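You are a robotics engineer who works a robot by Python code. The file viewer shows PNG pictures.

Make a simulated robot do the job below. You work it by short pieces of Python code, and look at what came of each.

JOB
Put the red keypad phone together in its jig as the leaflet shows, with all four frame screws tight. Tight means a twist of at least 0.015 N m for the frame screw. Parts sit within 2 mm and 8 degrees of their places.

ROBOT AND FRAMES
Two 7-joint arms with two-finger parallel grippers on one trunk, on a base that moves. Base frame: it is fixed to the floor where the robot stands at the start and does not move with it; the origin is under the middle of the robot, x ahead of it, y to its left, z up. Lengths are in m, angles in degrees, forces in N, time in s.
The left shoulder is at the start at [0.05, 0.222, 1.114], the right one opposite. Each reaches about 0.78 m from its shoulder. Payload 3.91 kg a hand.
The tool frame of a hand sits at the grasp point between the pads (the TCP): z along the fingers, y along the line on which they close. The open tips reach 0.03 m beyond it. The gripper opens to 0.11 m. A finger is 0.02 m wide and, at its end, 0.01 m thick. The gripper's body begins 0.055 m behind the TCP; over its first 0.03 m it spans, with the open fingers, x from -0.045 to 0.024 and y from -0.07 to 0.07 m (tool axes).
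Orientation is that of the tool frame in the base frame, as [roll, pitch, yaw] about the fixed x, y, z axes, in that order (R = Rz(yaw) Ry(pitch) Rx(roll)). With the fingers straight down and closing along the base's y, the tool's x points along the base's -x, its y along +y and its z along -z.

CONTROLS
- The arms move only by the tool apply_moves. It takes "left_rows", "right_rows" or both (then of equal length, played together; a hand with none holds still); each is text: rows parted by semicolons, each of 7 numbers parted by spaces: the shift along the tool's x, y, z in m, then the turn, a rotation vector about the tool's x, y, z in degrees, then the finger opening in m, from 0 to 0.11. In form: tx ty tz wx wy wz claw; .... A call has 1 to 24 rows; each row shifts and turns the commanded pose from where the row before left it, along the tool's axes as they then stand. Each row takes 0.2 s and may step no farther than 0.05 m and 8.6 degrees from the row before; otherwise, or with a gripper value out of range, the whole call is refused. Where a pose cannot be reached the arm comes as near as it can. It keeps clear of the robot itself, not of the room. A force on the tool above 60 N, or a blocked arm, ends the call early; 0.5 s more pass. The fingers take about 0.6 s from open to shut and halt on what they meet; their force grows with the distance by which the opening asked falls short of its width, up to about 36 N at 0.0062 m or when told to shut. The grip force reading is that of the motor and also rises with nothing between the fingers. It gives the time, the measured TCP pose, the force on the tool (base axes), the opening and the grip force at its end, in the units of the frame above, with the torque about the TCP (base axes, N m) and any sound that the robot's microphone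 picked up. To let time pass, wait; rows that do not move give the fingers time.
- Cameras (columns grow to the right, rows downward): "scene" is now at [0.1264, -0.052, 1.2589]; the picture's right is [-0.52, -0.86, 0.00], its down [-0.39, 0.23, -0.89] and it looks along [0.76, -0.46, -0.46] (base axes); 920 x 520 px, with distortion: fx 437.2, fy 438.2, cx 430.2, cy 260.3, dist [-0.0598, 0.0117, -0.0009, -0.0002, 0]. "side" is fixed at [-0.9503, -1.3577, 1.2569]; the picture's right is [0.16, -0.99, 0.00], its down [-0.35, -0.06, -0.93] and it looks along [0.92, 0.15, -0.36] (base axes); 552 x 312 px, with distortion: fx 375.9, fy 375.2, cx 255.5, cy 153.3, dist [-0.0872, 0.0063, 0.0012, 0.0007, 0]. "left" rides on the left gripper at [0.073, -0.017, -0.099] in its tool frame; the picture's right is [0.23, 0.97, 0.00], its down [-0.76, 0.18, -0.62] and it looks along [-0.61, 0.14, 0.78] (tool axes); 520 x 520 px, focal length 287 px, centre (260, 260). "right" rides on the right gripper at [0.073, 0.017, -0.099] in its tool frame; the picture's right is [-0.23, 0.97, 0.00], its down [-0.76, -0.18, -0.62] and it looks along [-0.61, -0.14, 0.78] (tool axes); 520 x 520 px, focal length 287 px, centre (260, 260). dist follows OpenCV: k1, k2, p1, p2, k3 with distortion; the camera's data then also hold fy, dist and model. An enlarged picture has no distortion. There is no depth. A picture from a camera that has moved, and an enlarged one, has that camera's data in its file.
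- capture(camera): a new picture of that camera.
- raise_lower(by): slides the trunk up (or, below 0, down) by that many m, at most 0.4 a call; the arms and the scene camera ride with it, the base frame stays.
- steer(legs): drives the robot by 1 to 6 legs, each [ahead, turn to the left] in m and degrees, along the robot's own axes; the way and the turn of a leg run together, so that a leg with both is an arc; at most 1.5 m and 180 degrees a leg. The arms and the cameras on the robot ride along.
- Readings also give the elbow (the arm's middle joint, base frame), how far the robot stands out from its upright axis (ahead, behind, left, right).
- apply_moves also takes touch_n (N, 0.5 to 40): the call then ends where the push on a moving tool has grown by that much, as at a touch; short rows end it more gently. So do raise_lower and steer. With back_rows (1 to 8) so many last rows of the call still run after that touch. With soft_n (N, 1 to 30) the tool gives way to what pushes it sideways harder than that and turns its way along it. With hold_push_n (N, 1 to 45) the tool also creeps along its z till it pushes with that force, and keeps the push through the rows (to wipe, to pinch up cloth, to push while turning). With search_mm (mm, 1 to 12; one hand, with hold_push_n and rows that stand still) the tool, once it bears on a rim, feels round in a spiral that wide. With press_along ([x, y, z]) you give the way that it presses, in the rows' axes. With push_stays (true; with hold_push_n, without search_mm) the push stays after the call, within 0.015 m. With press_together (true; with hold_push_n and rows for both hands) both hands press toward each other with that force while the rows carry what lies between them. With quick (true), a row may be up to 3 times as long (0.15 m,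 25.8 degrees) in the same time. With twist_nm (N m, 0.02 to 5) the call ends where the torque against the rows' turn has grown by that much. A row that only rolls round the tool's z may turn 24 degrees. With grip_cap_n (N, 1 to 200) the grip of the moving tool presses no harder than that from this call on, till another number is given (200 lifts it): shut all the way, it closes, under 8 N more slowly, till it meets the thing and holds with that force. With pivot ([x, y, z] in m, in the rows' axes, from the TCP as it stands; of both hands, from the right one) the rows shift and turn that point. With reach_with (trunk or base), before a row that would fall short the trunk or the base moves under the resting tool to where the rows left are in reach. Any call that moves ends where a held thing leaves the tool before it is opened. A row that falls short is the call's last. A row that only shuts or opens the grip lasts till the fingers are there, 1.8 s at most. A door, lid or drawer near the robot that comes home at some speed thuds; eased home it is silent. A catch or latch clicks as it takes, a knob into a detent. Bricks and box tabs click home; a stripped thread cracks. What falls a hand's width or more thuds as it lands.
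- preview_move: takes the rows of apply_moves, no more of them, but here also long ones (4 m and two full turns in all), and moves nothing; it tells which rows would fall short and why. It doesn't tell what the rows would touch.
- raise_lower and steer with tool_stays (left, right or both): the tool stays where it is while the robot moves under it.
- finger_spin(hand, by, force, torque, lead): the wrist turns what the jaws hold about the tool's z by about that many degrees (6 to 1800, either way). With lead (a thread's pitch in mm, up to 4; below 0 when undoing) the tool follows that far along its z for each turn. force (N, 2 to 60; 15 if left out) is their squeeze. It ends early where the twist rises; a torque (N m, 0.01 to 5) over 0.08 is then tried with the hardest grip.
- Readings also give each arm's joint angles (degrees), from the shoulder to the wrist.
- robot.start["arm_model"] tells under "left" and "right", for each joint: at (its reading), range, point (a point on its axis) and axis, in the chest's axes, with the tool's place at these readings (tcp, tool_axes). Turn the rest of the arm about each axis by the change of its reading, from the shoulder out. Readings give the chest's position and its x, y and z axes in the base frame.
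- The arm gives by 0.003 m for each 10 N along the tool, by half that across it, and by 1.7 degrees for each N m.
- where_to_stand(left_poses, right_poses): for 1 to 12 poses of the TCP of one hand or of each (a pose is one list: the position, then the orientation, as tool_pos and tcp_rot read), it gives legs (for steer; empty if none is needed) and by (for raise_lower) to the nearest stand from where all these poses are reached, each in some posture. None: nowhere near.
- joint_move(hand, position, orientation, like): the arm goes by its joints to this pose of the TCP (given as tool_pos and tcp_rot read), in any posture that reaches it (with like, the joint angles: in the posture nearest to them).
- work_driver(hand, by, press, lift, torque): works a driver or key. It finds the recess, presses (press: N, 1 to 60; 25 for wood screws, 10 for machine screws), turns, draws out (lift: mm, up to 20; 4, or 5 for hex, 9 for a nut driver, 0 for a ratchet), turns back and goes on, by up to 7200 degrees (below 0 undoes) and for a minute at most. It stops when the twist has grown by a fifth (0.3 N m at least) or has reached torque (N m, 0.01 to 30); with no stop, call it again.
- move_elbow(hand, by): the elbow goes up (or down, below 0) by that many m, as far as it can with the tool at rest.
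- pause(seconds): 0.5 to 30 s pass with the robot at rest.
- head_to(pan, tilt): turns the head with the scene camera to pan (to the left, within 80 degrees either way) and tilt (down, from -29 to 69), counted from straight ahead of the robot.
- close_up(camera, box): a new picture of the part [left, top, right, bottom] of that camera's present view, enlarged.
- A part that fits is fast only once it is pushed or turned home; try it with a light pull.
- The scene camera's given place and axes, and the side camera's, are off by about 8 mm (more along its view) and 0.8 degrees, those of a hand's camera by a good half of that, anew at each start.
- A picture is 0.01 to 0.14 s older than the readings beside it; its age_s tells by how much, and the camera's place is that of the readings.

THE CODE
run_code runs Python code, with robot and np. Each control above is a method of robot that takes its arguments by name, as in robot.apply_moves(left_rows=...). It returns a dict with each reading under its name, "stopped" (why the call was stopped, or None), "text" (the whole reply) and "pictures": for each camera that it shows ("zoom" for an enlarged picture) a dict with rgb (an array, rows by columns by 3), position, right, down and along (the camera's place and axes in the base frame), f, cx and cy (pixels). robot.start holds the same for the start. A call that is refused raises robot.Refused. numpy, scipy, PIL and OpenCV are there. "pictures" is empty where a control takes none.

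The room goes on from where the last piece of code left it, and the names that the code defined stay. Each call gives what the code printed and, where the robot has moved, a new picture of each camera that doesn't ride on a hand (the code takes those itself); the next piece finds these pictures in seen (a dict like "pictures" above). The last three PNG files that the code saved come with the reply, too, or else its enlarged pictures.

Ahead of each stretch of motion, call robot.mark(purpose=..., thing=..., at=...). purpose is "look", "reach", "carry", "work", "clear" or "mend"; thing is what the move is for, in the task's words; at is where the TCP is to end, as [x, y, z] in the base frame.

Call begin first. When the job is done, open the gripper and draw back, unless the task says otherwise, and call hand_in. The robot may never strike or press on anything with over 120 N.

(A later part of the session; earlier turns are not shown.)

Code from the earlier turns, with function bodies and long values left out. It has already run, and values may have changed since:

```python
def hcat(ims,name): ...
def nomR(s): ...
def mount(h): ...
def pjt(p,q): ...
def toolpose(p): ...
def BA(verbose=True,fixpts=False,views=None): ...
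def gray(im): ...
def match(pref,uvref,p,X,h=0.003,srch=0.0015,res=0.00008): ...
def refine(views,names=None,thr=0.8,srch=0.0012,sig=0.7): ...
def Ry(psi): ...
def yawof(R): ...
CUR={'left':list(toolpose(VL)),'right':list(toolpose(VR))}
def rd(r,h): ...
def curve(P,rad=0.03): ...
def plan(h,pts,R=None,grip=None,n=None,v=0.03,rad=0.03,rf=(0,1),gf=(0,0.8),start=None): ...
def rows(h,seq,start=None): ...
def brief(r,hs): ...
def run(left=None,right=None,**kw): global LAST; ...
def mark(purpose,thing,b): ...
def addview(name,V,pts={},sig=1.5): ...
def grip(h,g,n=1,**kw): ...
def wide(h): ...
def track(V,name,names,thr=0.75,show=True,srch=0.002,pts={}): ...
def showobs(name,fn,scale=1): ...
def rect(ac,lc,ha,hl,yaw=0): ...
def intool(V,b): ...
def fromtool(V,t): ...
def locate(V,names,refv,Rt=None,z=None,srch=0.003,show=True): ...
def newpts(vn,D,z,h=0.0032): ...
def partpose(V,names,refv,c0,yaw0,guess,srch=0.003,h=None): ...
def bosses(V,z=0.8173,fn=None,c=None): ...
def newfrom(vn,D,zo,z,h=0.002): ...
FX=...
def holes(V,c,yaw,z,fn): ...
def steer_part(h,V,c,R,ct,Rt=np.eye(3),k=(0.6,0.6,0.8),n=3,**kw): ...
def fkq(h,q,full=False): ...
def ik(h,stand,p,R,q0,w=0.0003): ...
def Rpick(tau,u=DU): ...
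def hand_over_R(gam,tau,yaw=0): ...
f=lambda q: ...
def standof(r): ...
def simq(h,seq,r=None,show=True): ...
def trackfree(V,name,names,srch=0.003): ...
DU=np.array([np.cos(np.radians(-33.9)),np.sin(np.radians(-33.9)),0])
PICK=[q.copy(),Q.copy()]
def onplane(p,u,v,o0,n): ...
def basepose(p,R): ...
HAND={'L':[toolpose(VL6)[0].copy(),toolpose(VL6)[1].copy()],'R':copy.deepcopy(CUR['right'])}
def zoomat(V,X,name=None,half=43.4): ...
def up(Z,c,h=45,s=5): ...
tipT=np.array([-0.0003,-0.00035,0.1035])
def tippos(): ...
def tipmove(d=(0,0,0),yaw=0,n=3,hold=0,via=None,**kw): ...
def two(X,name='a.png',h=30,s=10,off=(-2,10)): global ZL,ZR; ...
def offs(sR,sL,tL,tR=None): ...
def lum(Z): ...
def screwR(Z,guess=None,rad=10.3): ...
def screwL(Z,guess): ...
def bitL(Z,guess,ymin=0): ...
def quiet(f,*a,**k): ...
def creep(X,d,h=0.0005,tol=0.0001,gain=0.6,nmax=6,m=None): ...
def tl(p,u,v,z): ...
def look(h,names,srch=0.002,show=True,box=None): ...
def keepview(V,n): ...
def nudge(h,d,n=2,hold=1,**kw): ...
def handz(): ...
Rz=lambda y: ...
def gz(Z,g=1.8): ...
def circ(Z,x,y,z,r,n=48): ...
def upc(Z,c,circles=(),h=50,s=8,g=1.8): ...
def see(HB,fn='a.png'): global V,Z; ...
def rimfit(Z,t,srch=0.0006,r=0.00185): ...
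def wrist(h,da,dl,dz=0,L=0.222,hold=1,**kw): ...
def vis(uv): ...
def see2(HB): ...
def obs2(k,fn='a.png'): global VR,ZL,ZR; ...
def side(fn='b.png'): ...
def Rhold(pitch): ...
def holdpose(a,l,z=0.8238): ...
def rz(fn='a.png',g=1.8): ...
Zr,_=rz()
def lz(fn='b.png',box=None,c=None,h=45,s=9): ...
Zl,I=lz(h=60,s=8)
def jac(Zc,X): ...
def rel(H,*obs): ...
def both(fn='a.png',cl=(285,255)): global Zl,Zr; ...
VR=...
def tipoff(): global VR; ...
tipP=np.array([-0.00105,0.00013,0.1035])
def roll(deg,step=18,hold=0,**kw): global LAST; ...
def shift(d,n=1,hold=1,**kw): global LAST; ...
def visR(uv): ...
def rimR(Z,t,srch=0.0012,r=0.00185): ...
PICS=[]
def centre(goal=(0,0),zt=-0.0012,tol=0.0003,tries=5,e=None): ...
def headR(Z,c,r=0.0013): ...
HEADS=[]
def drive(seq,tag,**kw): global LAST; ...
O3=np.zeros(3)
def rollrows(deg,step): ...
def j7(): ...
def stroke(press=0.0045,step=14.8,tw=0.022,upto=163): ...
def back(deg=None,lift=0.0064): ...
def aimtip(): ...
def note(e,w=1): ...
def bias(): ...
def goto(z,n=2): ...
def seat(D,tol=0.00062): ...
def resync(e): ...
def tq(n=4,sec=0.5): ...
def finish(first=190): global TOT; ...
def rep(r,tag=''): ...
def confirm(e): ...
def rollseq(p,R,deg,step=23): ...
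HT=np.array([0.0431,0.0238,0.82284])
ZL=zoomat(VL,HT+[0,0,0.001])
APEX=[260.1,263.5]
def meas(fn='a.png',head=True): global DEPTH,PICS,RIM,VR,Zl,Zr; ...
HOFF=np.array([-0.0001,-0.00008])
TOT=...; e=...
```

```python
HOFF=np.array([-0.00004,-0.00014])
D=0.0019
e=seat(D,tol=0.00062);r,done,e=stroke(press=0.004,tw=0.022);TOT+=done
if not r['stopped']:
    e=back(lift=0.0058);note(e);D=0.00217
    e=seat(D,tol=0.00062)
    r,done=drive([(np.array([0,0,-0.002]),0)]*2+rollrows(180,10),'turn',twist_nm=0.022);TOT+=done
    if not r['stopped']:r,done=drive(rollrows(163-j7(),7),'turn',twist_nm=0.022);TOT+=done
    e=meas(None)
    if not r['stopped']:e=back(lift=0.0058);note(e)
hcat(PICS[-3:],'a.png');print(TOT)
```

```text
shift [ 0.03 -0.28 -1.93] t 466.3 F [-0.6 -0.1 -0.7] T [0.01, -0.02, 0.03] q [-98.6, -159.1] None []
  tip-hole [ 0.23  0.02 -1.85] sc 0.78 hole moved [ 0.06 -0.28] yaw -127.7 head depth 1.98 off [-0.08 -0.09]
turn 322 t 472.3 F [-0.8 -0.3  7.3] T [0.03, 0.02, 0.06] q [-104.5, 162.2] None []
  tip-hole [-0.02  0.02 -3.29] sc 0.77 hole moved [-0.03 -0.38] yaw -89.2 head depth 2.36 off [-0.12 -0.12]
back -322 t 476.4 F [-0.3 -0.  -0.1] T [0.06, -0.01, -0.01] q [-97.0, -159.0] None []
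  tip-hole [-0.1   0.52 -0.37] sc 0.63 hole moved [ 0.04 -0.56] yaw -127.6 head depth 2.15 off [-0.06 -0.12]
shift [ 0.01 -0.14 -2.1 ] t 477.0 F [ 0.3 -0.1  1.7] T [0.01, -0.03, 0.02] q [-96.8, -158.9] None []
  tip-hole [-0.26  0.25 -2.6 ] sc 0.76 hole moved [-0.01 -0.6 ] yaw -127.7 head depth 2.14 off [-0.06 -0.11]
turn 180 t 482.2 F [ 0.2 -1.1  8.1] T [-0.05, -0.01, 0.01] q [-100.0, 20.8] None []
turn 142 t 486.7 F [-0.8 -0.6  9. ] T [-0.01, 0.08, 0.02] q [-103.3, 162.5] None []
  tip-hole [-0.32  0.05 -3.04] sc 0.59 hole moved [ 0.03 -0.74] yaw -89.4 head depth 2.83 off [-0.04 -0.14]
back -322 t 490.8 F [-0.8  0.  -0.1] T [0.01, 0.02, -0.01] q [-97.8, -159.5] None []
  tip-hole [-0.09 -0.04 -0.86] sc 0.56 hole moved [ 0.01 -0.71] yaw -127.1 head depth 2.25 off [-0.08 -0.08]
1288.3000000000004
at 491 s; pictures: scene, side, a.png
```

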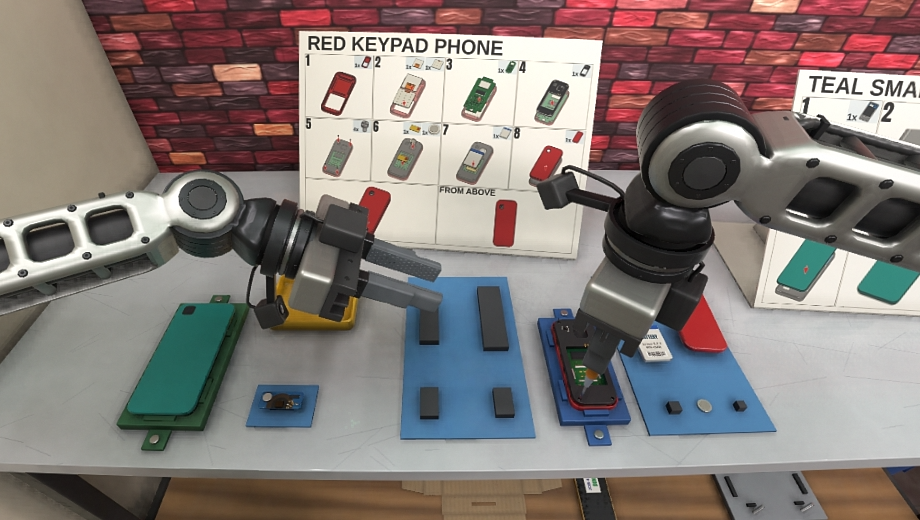

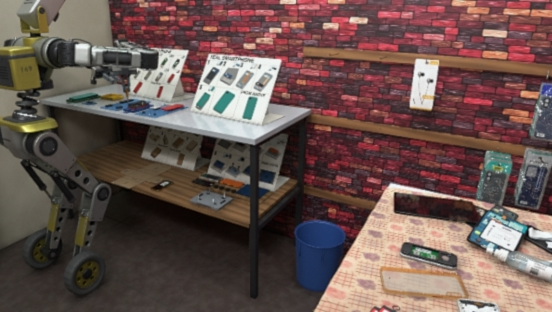

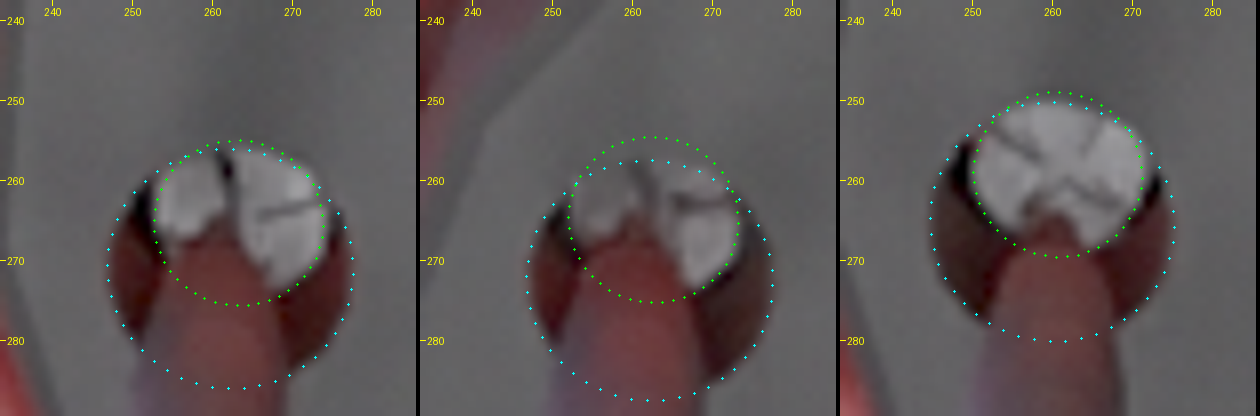

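```python
def align(deg,z):
    d=HT+np.r_[HOFF,z]-bias()-aimtip();n=max(2,int(np.ceil(abs(deg)/8)))
    drive([(d/n,deg/n)]*n+[(O3,0)],'align');e=meas(None);note(e);return e
def slow(step=6.5):
    global TOT
    r,done=drive([(np.array([0,0,-0.0021]),0)]*2+rollrows(22*step,step),'turn',twist_nm=0.022);TOT+=done
    while not r['stopped'] and j7()<158:
        r,done=drive(rollrows(min(24*step,164-j7()),step),'turn',twist_nm=0.022);TOT+=done
    e=meas();print(TOT);return r,e
D=0.0024
e=align(24,-(D-0.0004))
if np.linalg.norm(e[:2]-HOFF)<0.0004:shift((0,0,-0.0009),hold=0)
else:e=seat(D,tol=0.0005)
r,e=slow()
```

```text
align 24 t 491.7 F [-0.7  0.5 -0.3] T [0.01, -0.01, 0.04] q [-98.2, -135.6] None []
  tip-hole [-0.64 -0.65 -3.  ] sc 0.70 hole moved [-0.04 -0.64] yaw -151.0 head depth 2.65 off [-0.06 -0.05]
shift [ 0.14  0.12 -0.57] t 492.3 F [0.2 0.1 0.6] T [0.06, 0.04, -0.01] q [-98.2, -135.8] None []
  tip-hole [ 0.57  0.36 -2.88] sc 0.79 hole moved [-0.22 -0.56] yaw -150.9 head depth 2.23 off [-0.05 -0.11]
shift [-0.1  -0.08  1.3 ] t 493.0 F [ 0.2  0.1 -0.8] T [0.01, 0.0, 0.01] q [-98.3, -135.6] None []
  tip-hole [-0.21  0.25 -1.67] sc 0.51 hole moved [-0.04 -0.55] yaw -150.9 head depth 2.29 off [-0.04 -0.16]
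shift [ 0.04 -0.08 -1.26] t 493.7 F [ 0.2 -0.1 -0.7] T [-0.01, 0.01, 0.02] q [-98.2, -135.7] None []
  tip-hole [-0.02  0.42 -2.57] sc 0.71 hole moved [-0.24 -0.55] yaw -150.8 head depth 2.41 off [-0.05 -0.07]
shift [-0.   -0.08  1.3 ] t 494.4 F [-0.8  0.6  0.1] T [0.02, 0.01, -0.03] q [-98.3, -135.7] None []
  tip-hole [-0.2  -0.22 -1.32] sc 0.50 hole moved [-0.1  -0.56] yaw -150.9 head depth 2.32 off [-0.05 -0.09]
shift [ 0.03  0.02 -1.34] t 495.1 F [ 0.1 -0.6  0.2] T [0.02, 0.0, -0.01] q [-98.2, -135.7] None []
  tip-hole [-0.09 -0.11 -2.47] sc 0.69 hole moved [-0.2  -0.59] yaw -150.8 head depth 2.28 off [-0.05 -0.1 ]
turn 143 t 501.5 F [-0.7 -0.3  7.4] T [0.04, 0.05, -0.01] q [-100.4, 6.7] None []
turn 23 t 503.0 F [0.2 0.7 0.3] T [0.0, -0.01, -0.01] q [-100.8, 30.5] stopped in row 5 (right hand): the torque grew by the amount asked; the commanded pose is now the measured one []
  tip-hole [ 0.21  0.02 -3.57] sc 0.80 hole moved [ 0.18 -0.22] yaw 43.0 head depth 3.12 off [-0.04 -0.14]
1454.2200560390213
at 503 s; pictures: scene, side, a.png
```

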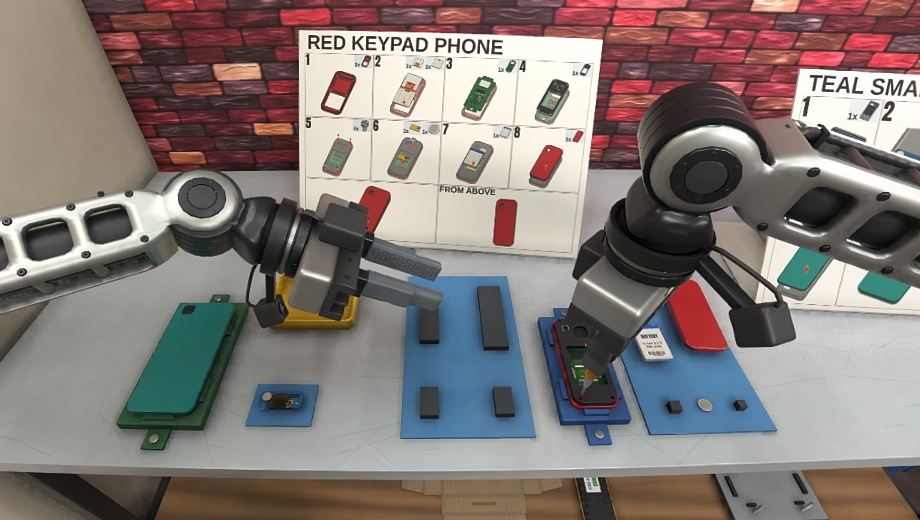

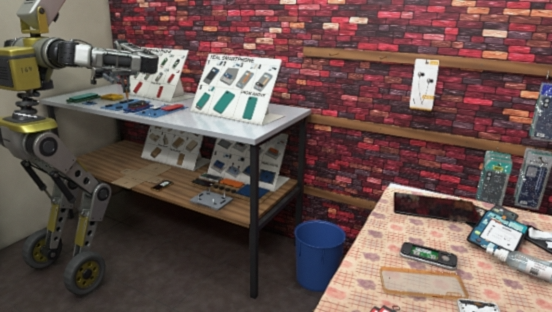

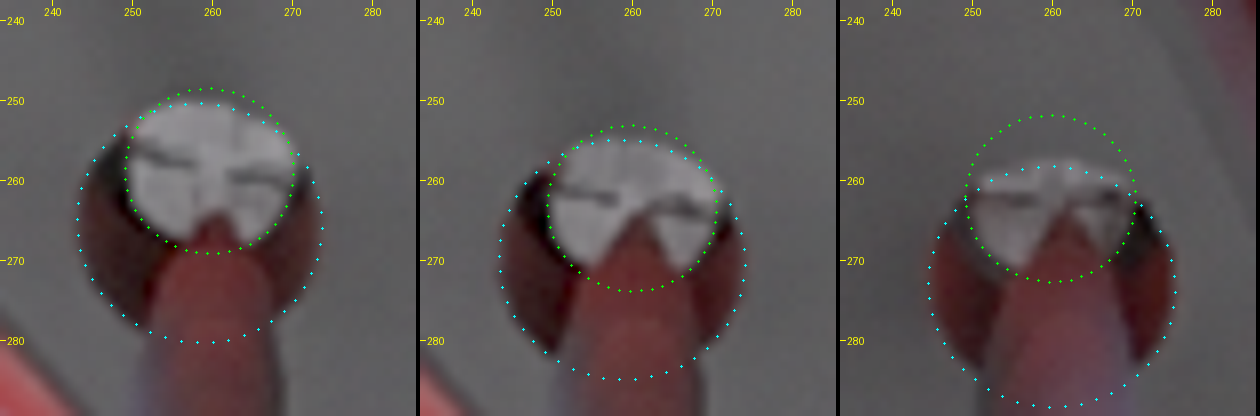

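```python
r,e=confirm(e)
assert r['stopped']
resync(e+[0,0,-0.0002])
HT=np.array([0.1462,0.0236,0.8229]);HOFF=np.array([0,0.00013]);b_=np.array([-0.0002,-0.0004,-0.0014])
p,R=CUR['right'];Rn=Ry(-146)
tg=HT+[0,0,0.001]-b_-Rn@tipP
s1=plan('right',[p+[0,0,0.014]],n=3)
Rm=Ry(yawof(Rn)-50)
s2=rollseq(s1[-1][0],R,-((yawof(Rm)-yawof(R))%360))
s3=plan('right',[np.r_[tg[:2],s1[-1][0][2]],tg],R=Rn,rad=0.008,n=10,start=s2[-1][:2],rf=(0,0.85))
mark('reach','frame screw',tg)
r=run(right=s1+s2+s3+[s3[-1]]);print(r['right_joint angles'])
BS=[(215,b_,0.7)]
e=meas();note(e)
```

```text
try 1 t 504.3 F [ 0.  -0.6  0.6] T [-0.02, -0.04, 0.02] q [-100.9, 31.4] stopped in row 5 (right hand): the torque grew by the amount asked; the commanded pose is now the measured one []
  tip-hole [ 0.31  0.13 -3.54] sc 0.73 hole moved [ 0.19 -0.24] yaw 42.2 head depth 3.05 off [-0.04 -0.14]
right t 508.6 pos [147.2  24.4 928.5] yaw -146.3 z [ 0.013  0.006 -1.   ] F [0.1, 0.0, -0.4]  w 0.0105 gf 36.6
stopped None ["right joints allow a turn about the tool's z of: [330.0, -10.0]"] [0.4404, -0.1891, -21.7] [0.4387, -0.1853, 1.1133]
[80.9, 35.3, -76.4, 93.8, 82.6, -98.0, -156.9]
  tip-hole [ 1.22 -0.79  2.4 ] sc 0.59 hole moved [-0.44 -0.42] yaw -146.4 head depth 1.26 off [-0.    0.15]
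at 509 s; pictures: scene, side, a.png
```

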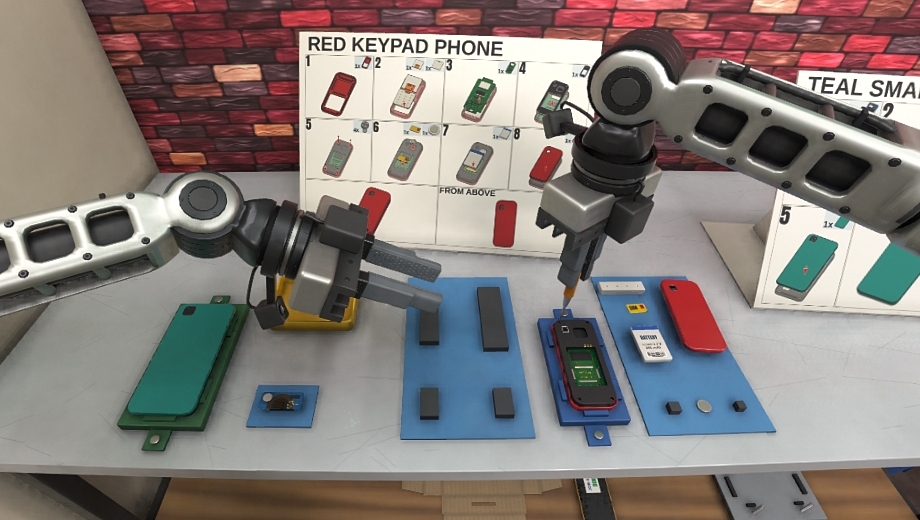

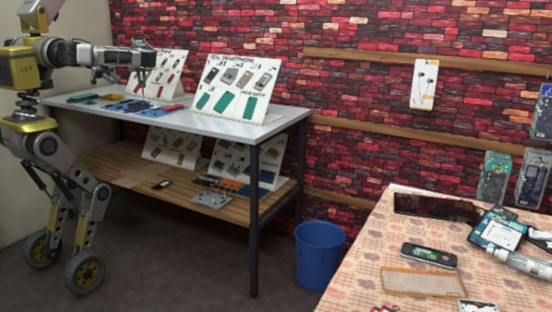

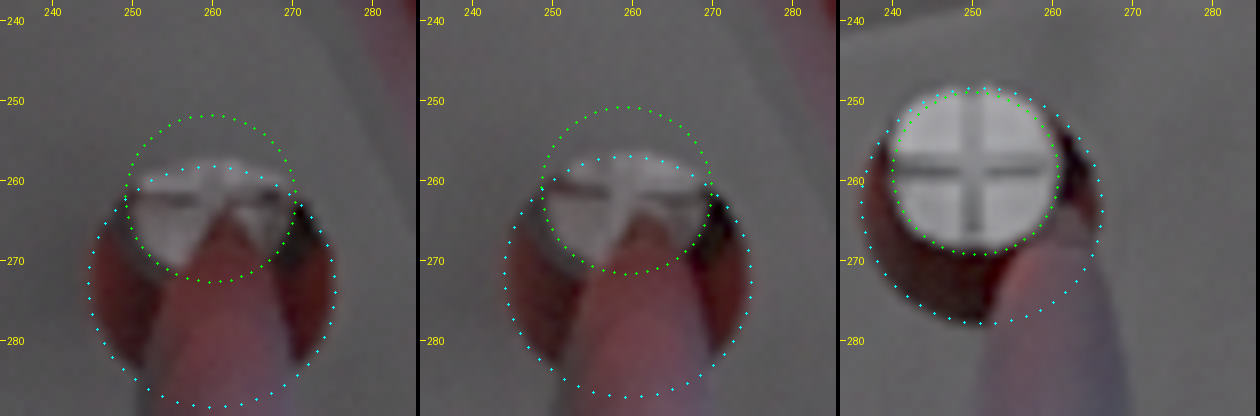

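```python
BS[0]=(215,b_,0.25);TOT=0
mark('work','frame screw',CUR['right'][0]-[0,0,0.005])
for i in range(2):
    D=0.0014+TOT/360*0.0003
    e=seat(D,tol=0.00065);r,done,e=stroke(press=0.004,tw=0.025);TOT+=done
    if r['stopped']:break
    e=back(lift=0.0058);note(e)
hcat(PICS[-3:],'a.png');print(TOT)
```

```text
shift [-1.01  0.78 -3.95] t 509.3 F [-0.1 -0.1  0.6] T [0.04, -0.01, 0.02] q [-97.7, -156.5] None []
  tip-hole [-0.45  0.16 -2.32] sc 0.87 hole moved [-0.29 -0.43] yaw -146.5 head depth 1.18 off [0.01 0.1 ]
turn 320 t 515.5 F [-0.8 -0.4  5.8] T [-0.04, 0.1, 0.01] q [-103.8, 161.7] None []
  tip-hole [-0.09  0.22 -2.69] sc 0.74 hole moved [ 0.43 -0.76] yaw -105.7 head depth 1.66 off [-0.06  0.17]
back -322 t 519.3 F [ 0.4 -0.   0.4] T [0.01, 0.0, -0.03] q [-96.1, -158.7] None []
  tip-hole [-0.11  0.54  0.05] sc 0.75 hole moved [ 0.12 -0.38] yaw -144.3 head depth 1.58 off [0.   0.12]
shift [ 0.05 -0.2  -2.09] t 520.0 F [-1.  -0.1 -0.2] T [0.0, -0.01, -0.03] q [-96.0, -158.6] None []
  tip-hole [ 0.01  0.45 -1.86] sc 0.76 hole moved [ 0.18 -0.46] yaw -144.3 head depth 1.67 off [0.01 0.11]
turn 322 t 526.0 F [-0.8  0.9  6.7] T [0.06, 0.02, 0.06] q [-104.1, 161.1] None []
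  tip-hole [-0.24  0.66 -2.95] sc 0.75 hole moved [ 0.65 -0.66] yaw -105.3 head depth 2.74 off [0.07 0.09]
back -321 t 529.9 F [ 0.4  0.3 -0.7] T [0.0, -0.02, -0.01] q [-96.4, -158.4] None []
  tip-hole [-0.09 -0.53 -0.4 ] sc 0.66 hole moved [ 0.22 -0.31] yaw -144.7 head depth 1.69 off [-0.    0.14]
641.1000000000001
at 530 s; pictures: scene, side, a.png
```

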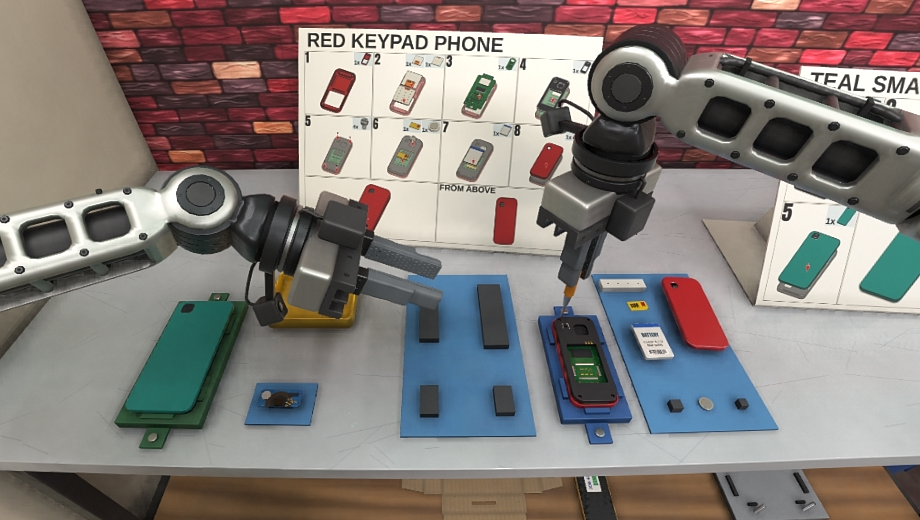

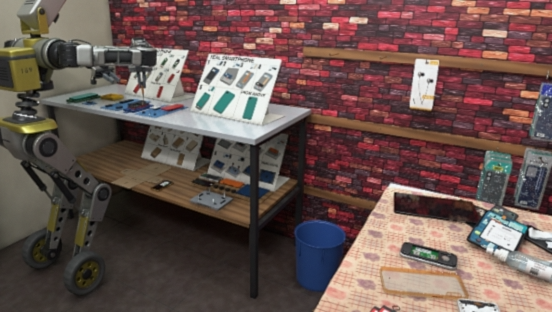

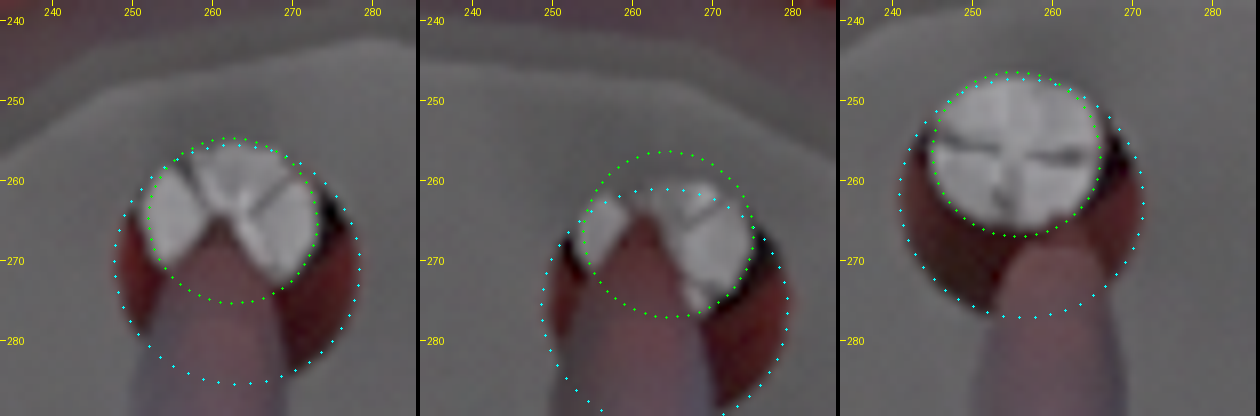

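```python
for i in range(2):
    D=0.00135+TOT/360*0.0003
    e=seat(D,tol=0.00062);r,done,e=stroke(press=0.0042,tw=0.022);TOT+=done
    if r['stopped']:break
    e=back(None if i==0 else 308,lift=0.0058);note(e)
hcat(PICS[-3:],'a.png');print(TOT)
```

```text
shift [ 0.03  0.24 -1.97] t 530.5 F [-0.4 -0.6  0. ] T [0.02, 0.02, 0.02] q [-96.2, -158.2] None []
  tip-hole [-0.08  0.5  -2.07] sc 0.75 hole moved [ 0.2  -0.42] yaw -144.9 head depth 1.95 off [-0.    0.13]
turn 321 t 537.8 F [-0.9 -0.5  7.8] T [0.07, -0.01, -0.01] q [-104.5, 161.4] None []
  tip-hole [-0.24  0.46 -3.13] sc 0.76 hole moved [ 0.64 -0.74] yaw -105.8 head depth 2.52 off [0.   0.13]
back -321 t 541.7 F [-0.5 -0.6  0.7] T [-0.02, 0.03, 0.02] q [-96.1, -158.3] None []
  tip-hole [-0.21  0.29 -0.62] sc 0.63 hole moved [ 0.22 -0.31] yaw -144.4 head depth 2.13 off [0.   0.13]
shift [ 0.06 -0.05 -1.89] t 542.4 F [ 0.5 -0.  -0.7] T [-0.02, 0.01, -0.02] q [-96.0, -158.3] None []
  tip-hole [-0.49  0.13 -2.45] sc 0.67 hole moved [ 0.37 -0.38] yaw -144.6 head depth 1.95 off [0.   0.12]
turn 321 t 550.4 F [ 0.2 -1.2  6.7] T [-0.05, -0.02, -0.01] q [-103.4, 161.5] None []
  tip-hole [ 0.2   0.51 -3.41] sc 0.83 hole moved [ 0.6  -0.67] yaw -105.5 head depth 2.62 off [-0.04  0.16]
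back -308 t 554.2 F [ 0.4 -0.   0.4] T [0.0, 0.0, 0.02] q [-96.1, -145.4] None []
  tip-hole [ 0.69 -0.23 -0.5 ] sc 0.58 hole moved [-0.05 -0.04] yaw -157.8 head depth 2.17 off [-0.    0.14]
1283.6000000000001
at 554 s; pictures: scene, side, a.png
```

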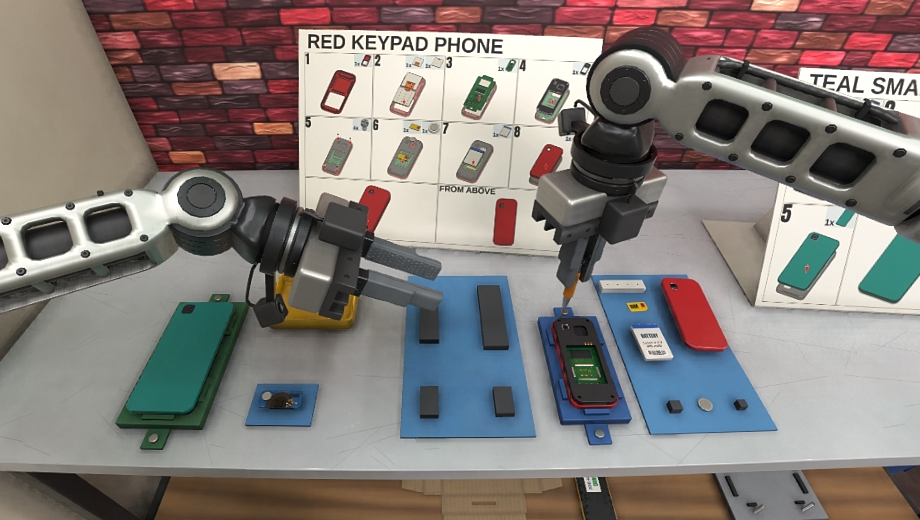

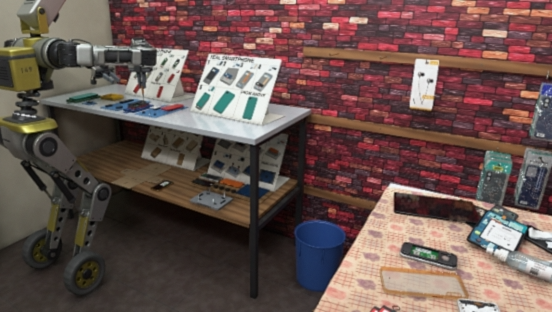

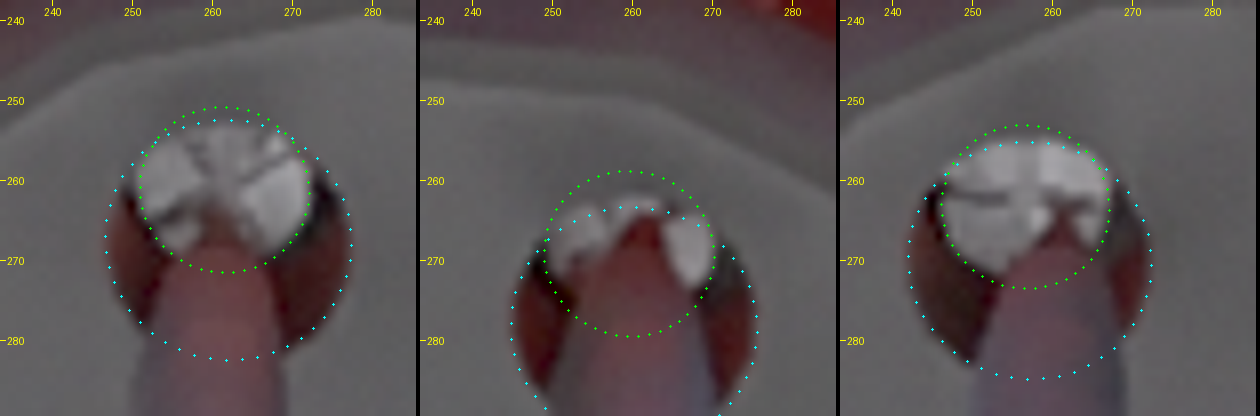

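```python
D=0.0024
e=seat(D,tol=0.00055);r,e=slow()
if r['stopped']:r,e=confirm(e)
```

```text
shift [-0.19  0.1  -1.97] t 554.9 F [ 0.2 -0.7  1.1] T [-0.02, 0.0, -0.03] q [-95.9, -145.2] None []
  tip-hole [ 0.32 -0.13 -2.81] sc 0.69 hole moved [-0.16 -0.09] yaw -157.9 head depth 3.13 off [-0.01  0.28]
turn 143 t 562.1 F [-1.2 -0.3  7.8] T [0.03, 0.08, 0.0] q [-98.6, -2.6] None []
turn 156 t 570.6 F [0.2 0.6 7.5] T [0.0, 0.01, 0.05] q [-103.4, 152.4] None []
turn 12 t 571.4 F [-0.6  0.3  7.5] T [-0.02, 0.08, 0.01] q [-104.2, 164.4] None []
  tip-hole [ 0.15  0.81 -3.66] sc 0.86 hole moved [ 0.47 -0.43] yaw -108.4 head depth 2.08 off [-0.07  0.17]
1594.2
at 571 s; pictures: scene, side, a.png
```

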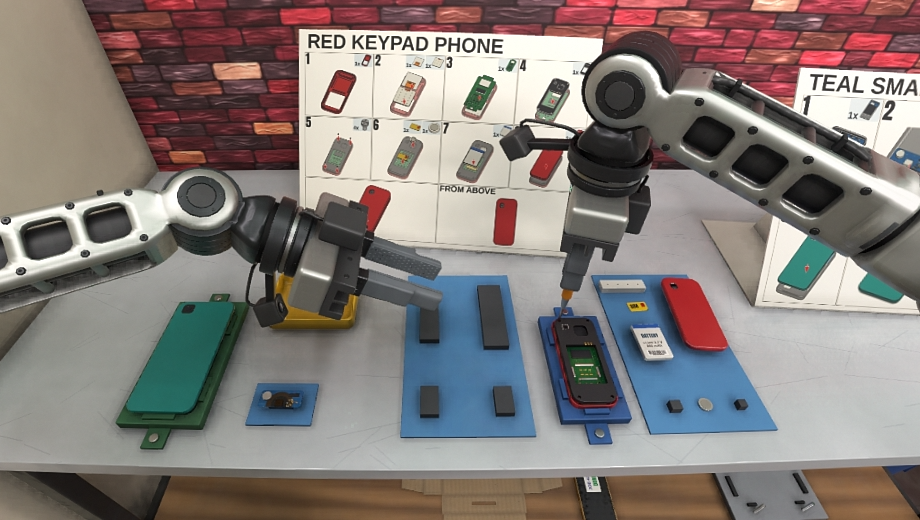

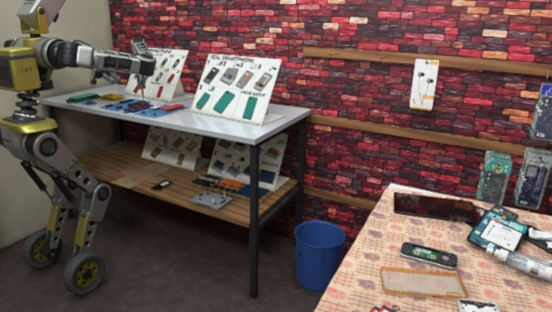

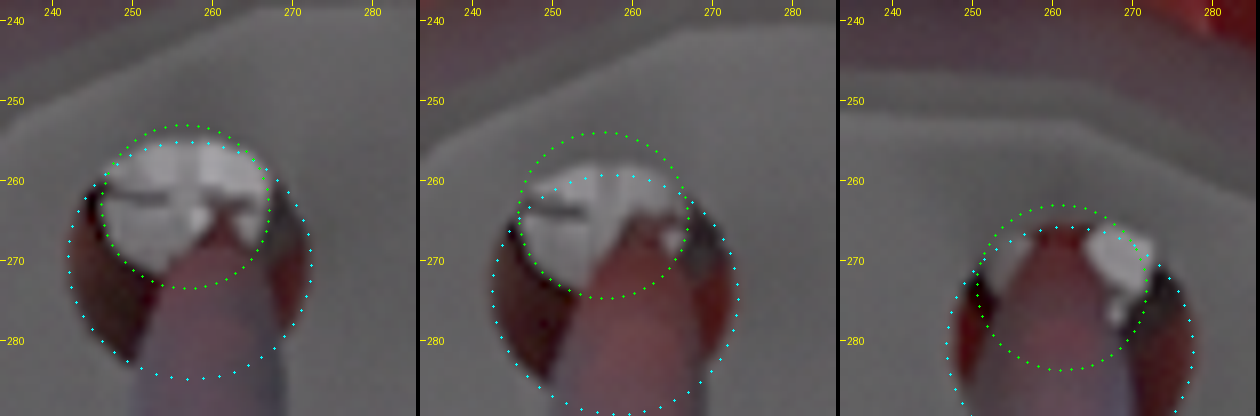

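```python
drive([(np.array([0,0,0.002]),0)]*3+[(O3,0)],'lift');e=meas(None)
drive(rollrows(-180,23)+[(O3,0)],'back');e=meas();note(e)
```

```text
lift 0 t 572.6 F [-0.1 -1.  -0.5] T [-0.01, 0.0, -0.02] q [-103.8, 164.7] None []
  tip-hole [-0.1   0.14 -1.18] sc 0.52 hole moved [ 0.44 -0.27] yaw -108.5 head depth 2.87 off [0.01 0.13]
back -180 t 574.6 F [0.1 1.1 0.6] T [-0.05, -0.04, 0.01] q [-99.1, -15.0] None []
  tip-hole [-0.61 -1.12 -1.87] sc 0.82 hole moved [0.48 0.62] yaw 71.6 head depth 1.73 off [0.09 0.06]
at 575 s; pictures: scene, side, a.png
```

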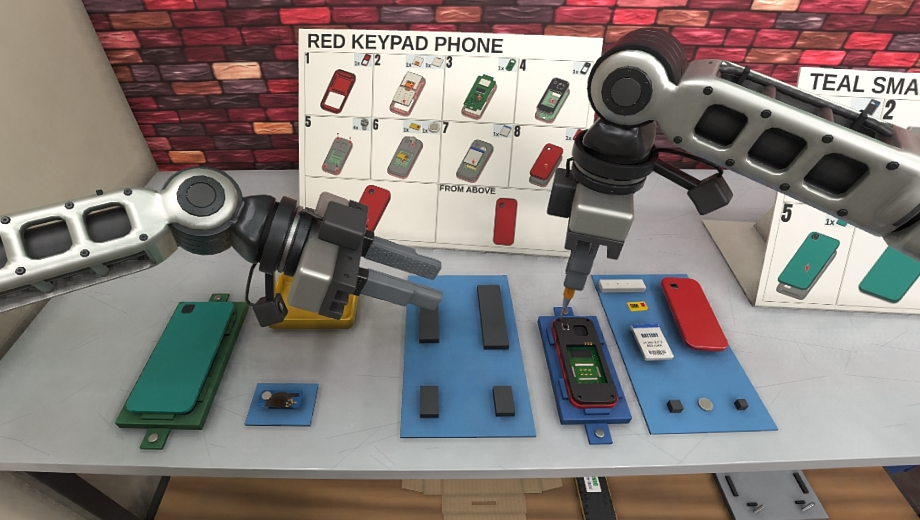

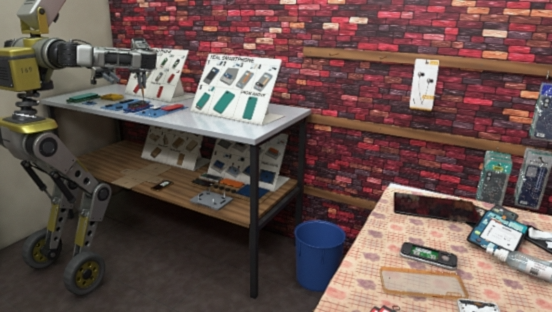

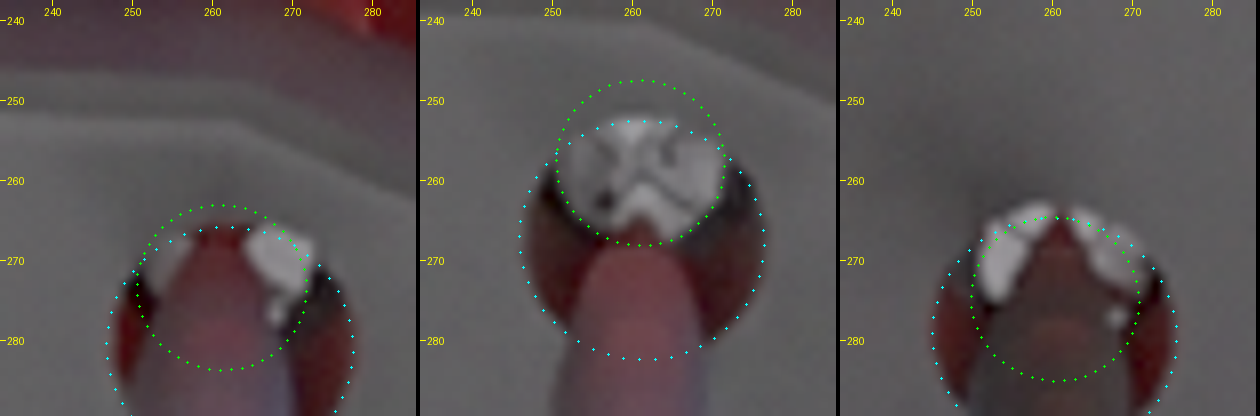

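```python
D=0.00265
e=align(32,-(D-0.0012))
e=seat(D,tol=0.0004)
r,done=drive([(np.array([0,0,-0.0024]),0)]*2+[(O3,0)],'press');e=meas()
```

```text
align 32 t 575.8 F [ 0.4 -0.3 -1. ] T [0.0, 0.02, 0.01] q [-99.3, 17.5] None []
  tip-hole [ 0.03  0.86 -2.11] sc 0.62 hole moved [0.65 0.59] yaw 39.6 head depth 3.08 off [-0.01  0.15]
shift [-0.02 -0.47 -1.18] t 576.5 F [ 0.1  0.1 -0.3] T [-0.02, -0.02, 0.02] q [-99.2, 17.2] None []
  tip-hole [ 0.47 -0.14 -2.  ] sc 0.58 hole moved [0.71 0.59] yaw 39.6 head depth 3.15 off [-0.01  0.15]
shift [-0.2   0.12  0.85] t 577.0 F [ 0.1  0.4 -0.1] T [-0.01, -0.01, 0.0] q [-99.2, 17.2] None []
  tip-hole [ 0.3  -0.15 -2.15] sc 0.57 hole moved [0.74 0.58] yaw 39.6 head depth 3.24 off [-0.02  0.17]
shift [-0.1   0.09 -1.17] t 577.7 F [-0.3 -0.2  0. ] T [0.01, -0.01, 0.02] q [-99.1, 17.5] None []
  tip-hole [-0.57  0.64 -3.15] sc 0.55 hole moved [0.64 0.58] yaw 39.6 head depth 2.90 off [-0.    0.14]
shift [ 0.12 -0.11  1.3 ] t 578.3 F [-1.3  0.1 -0.2] T [-0.03, 0.02, -0.02] q [-99.3, 17.3] None []
  tip-hole [ 0.13  0.66 -2.13] sc 0.59 hole moved [0.73 0.63] yaw 39.6 head depth 3.04 off [-0.01  0.16]
shift [-0.04 -0.14 -1.2 ] t 579.0 F [-0.8 -0.4  0.4] T [0.02, 0.0, -0.01] q [-99.2, 17.3] None []
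  tip-hole [ 0.17  0.77 -2.81] sc 0.58 hole moved [0.75 0.63] yaw 39.7 head depth 3.24 off [0.01 0.1 ]
shift [-0.03 -0.11  1.3 ] t 579.5 F [ 0.  -1.7  0.1] T [0.02, -0.01, 0.02] q [-99.3, 17.2] None []
  tip-hole [ 0.19 -0.17 -2.16] sc 0.66 hole moved [0.72 0.54] yaw 39.7 head depth 3.28 off [-0.04  0.23]
shift [-0.04  0.07 -1.2 ] t 580.2 F [-0.1  0.2  0. ] T [0.02, -0.04, 0.01] q [-99.3, 17.2] None []
  tip-hole [ 0.31 -0.22 -2.05] sc 0.62 hole moved [0.71 0.56] yaw 39.6 head depth 3.18 off [-0.03  0.2 ]
shift [-0.07  0.08  1.09] t 580.7 F [-0.8  0.   0. ] T [-0.01, -0.01, 0.0] q [-99.3, 17.2] None []
  tip-hole [ 0.3  -0.21 -2.09] sc 0.59 hole moved [0.71 0.56] yaw 39.6 head depth 3.17 off [-0.    0.13]
shift [-0.06  0.07 -1.23] t 581.4 F [-0.6  0.4  0.5] T [-0.03, -0.05, 0.0] q [-99.2, 17.2] None []
  tip-hole [ 0.33 -0.17 -3.01] sc 0.69 hole moved [0.63 0.55] yaw 39.7 head depth 3.01 off [-0.01  0.16]
shift [-0.05  0.04  1.3 ] t 582.0 F [-0.4 -0.7 -0.8] T [-0.01, 0.0, 0.0] q [-99.4, 17.3] None []
  tip-hole [-0.33 -0.27 -0.96] sc 0.50 hole moved [0.66 0.58] yaw 39.7 head depth 3.09 off [0.   0.13]
Traceback (most recent call last):
  File "code205", line 3, in <module>
    e=seat(D,tol=0.0004)
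  File "code179", line 16, in seat
    raise RuntimeError('not seated')
RuntimeError: not seated
at 582 s; pictures: scene, side, 4020_zoom.png, 4021_zoom.png, 4022_zoom.png
```

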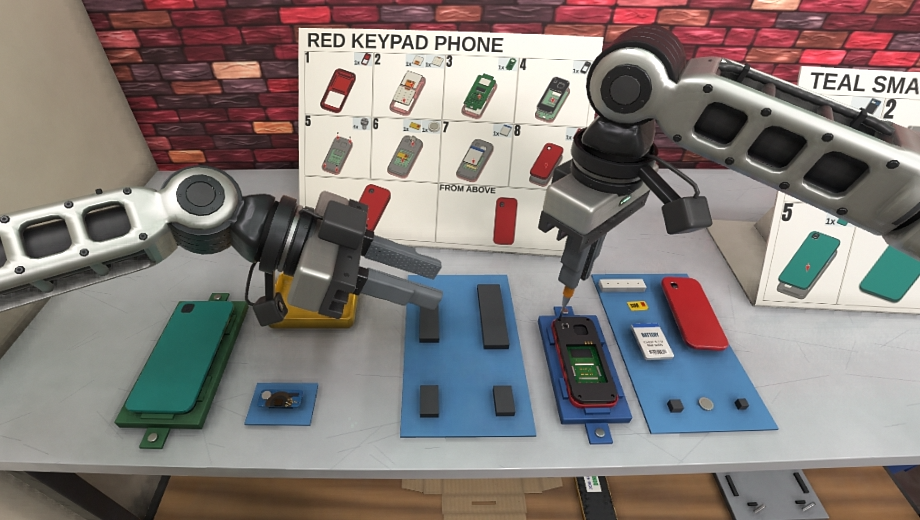

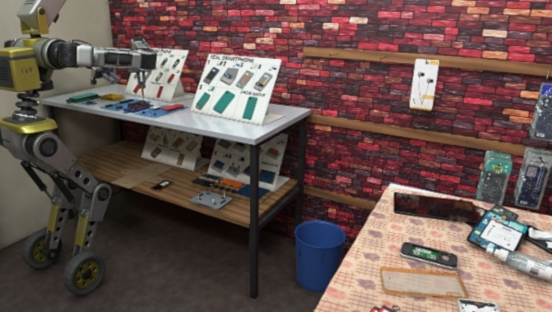

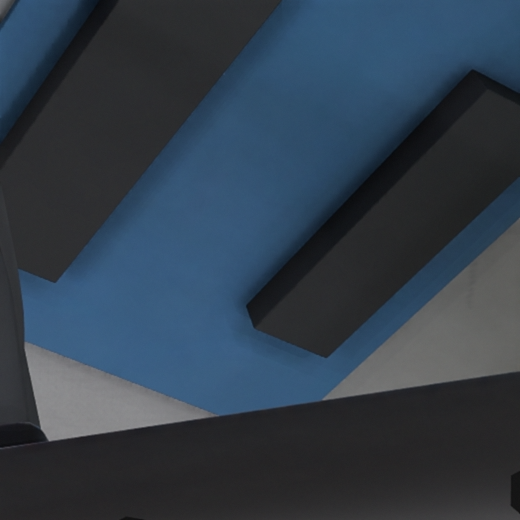

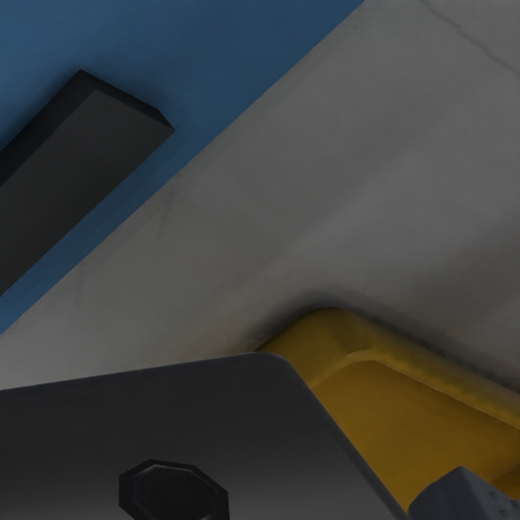

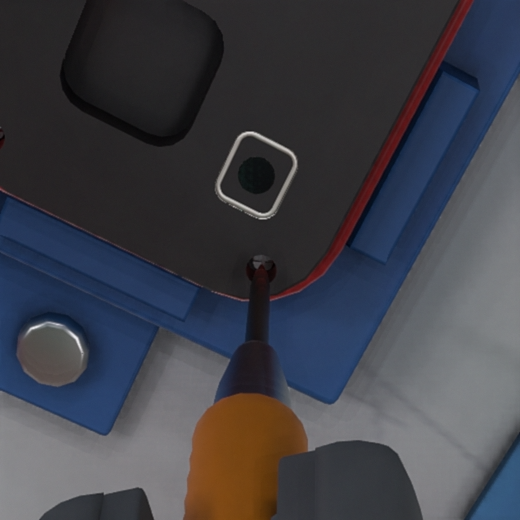

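```python
D=0.0029
e=seat(D,tol=0.00058)
r,done=drive([(np.array([0,0,-0.0024]),0)]*2+[(O3,0)],'press');e=meas()
```

```text
shift [ 0.06  0.08 -1.7 ] t 582.7 F [-0.6 -0.2  0.7] T [0.01, 0.01, -0.02] q [-99.2, 17.3] None []
  tip-hole [-0.3  -0.14 -2.85] sc 0.82 hole moved [0.67 0.63] yaw 39.7 head depth 3.20 off [-0.01  0.16]
press 0 t 583.4 F [-1.4 -0.6  8. ] T [-0.03, 0.08, -0.01] q [-99.1, 17.3] None []
  tip-hole [-0.28 -0.04 -3.58] sc 0.85 hole moved [0.73 0.66] yaw 39.7 head depth 3.49 off [-0.01  0.16]
at 583 s; pictures: scene, side, a.png
```

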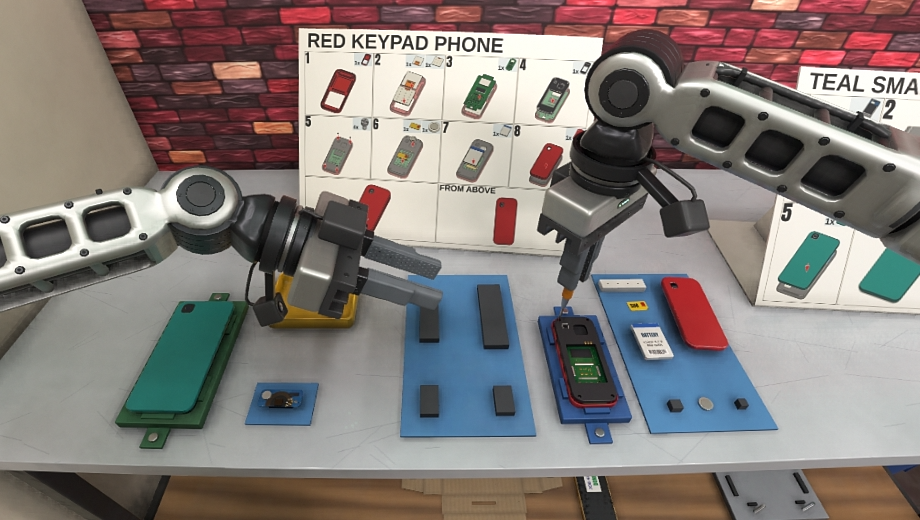

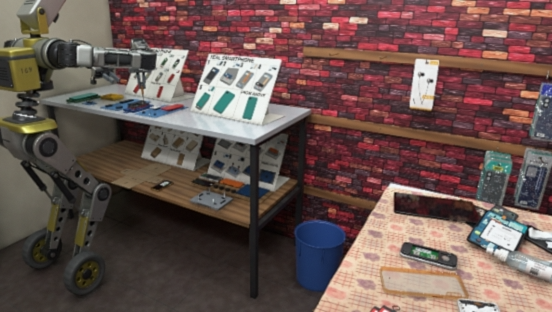

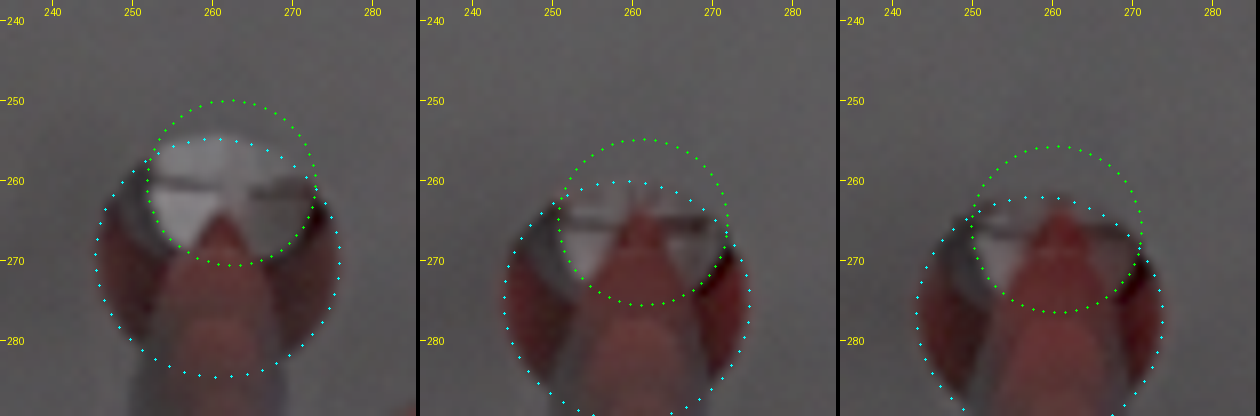

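```python
r,done=drive(rollrows(96,4),'turn',twist_nm=0.022);e=meas()
```

```text
turn 3 t 584.3 F [-1.1 -0.1 -0.1] T [-0.01, -0.01, -0.01] q [-99.3, 20.4] stopped in row 3 (right hand): the torque grew by the amount asked; the commanded pose is now the measured one []
  tip-hole [ 0.01  0.13 -3.39] sc 0.84 hole moved [0.72 0.61] yaw 36.7 head depth 3.17 off [-0.01  0.16]
at 584 s; pictures: scene, side, a.png
```

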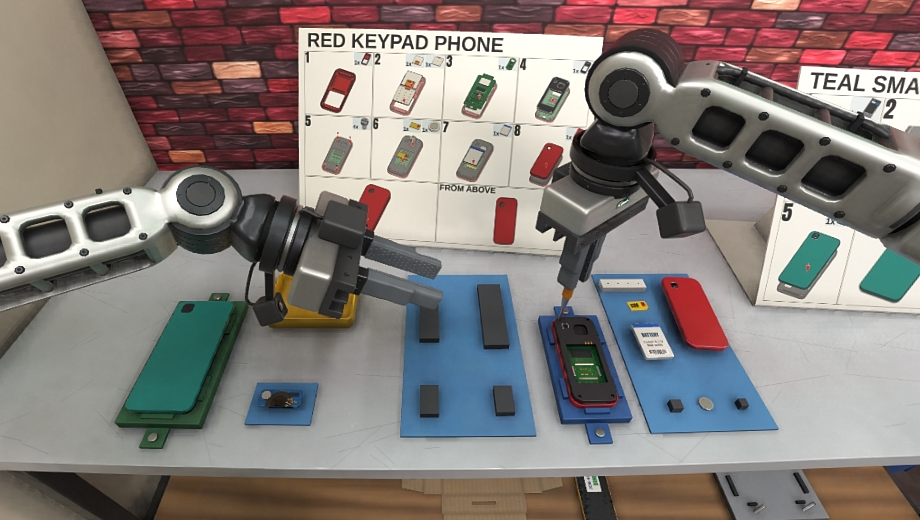

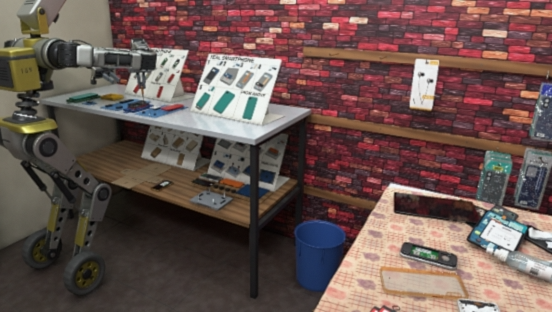

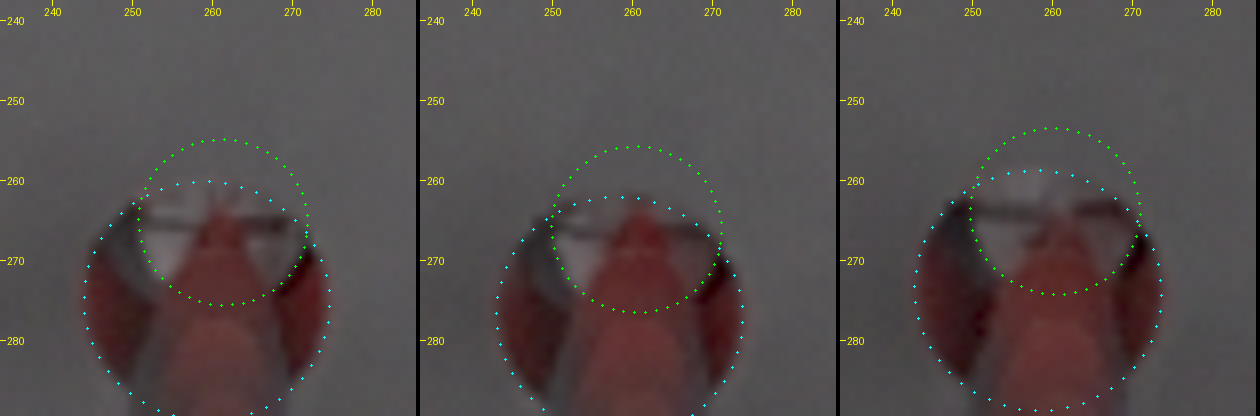

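```python
r,e=confirm(e)
print(HAND,PICK,DU)
```

```text
try 1 t 585.7 F [0.9 0.  0.1] T [0.0, 0.0, -0.03] q [-99.4, 21.9] stopped in row 5 (right hand): the torque grew by the amount asked; the commanded pose is now the measured one []
  tip-hole [ 0.08  0.21 -3.41] sc 0.85 hole moved [0.7  0.64] yaw 35.4 head depth 3.49 off [-0.02  0.2 ]
{'L': [array([0.0881, 0.088 , 0.9604]), array([[-0.0003,  1.    ,  0.0012],
       [ 0.4247,  0.0012, -0.9054],
       [-0.9054,  0.0002, -0.4247]])], 'R': [array([0.0883, 0.0266, 0.9721]), array([[-1.    , -0.0022, -0.0066],
       [-0.0067,  0.5619,  0.8272],
       [ 0.0018,  0.8272, -0.5619]])]} [array([0.4331, 0.4808, 0.8302]), array([[-0.7173,  0.5562,  0.4197],
       [ 0.4809,  0.8311, -0.2793],
       [-0.5041,  0.0015, -0.8636]])] [ 0.83   -0.5577  0.    ]
at 586 s; pictures: scene, side, a.png
```

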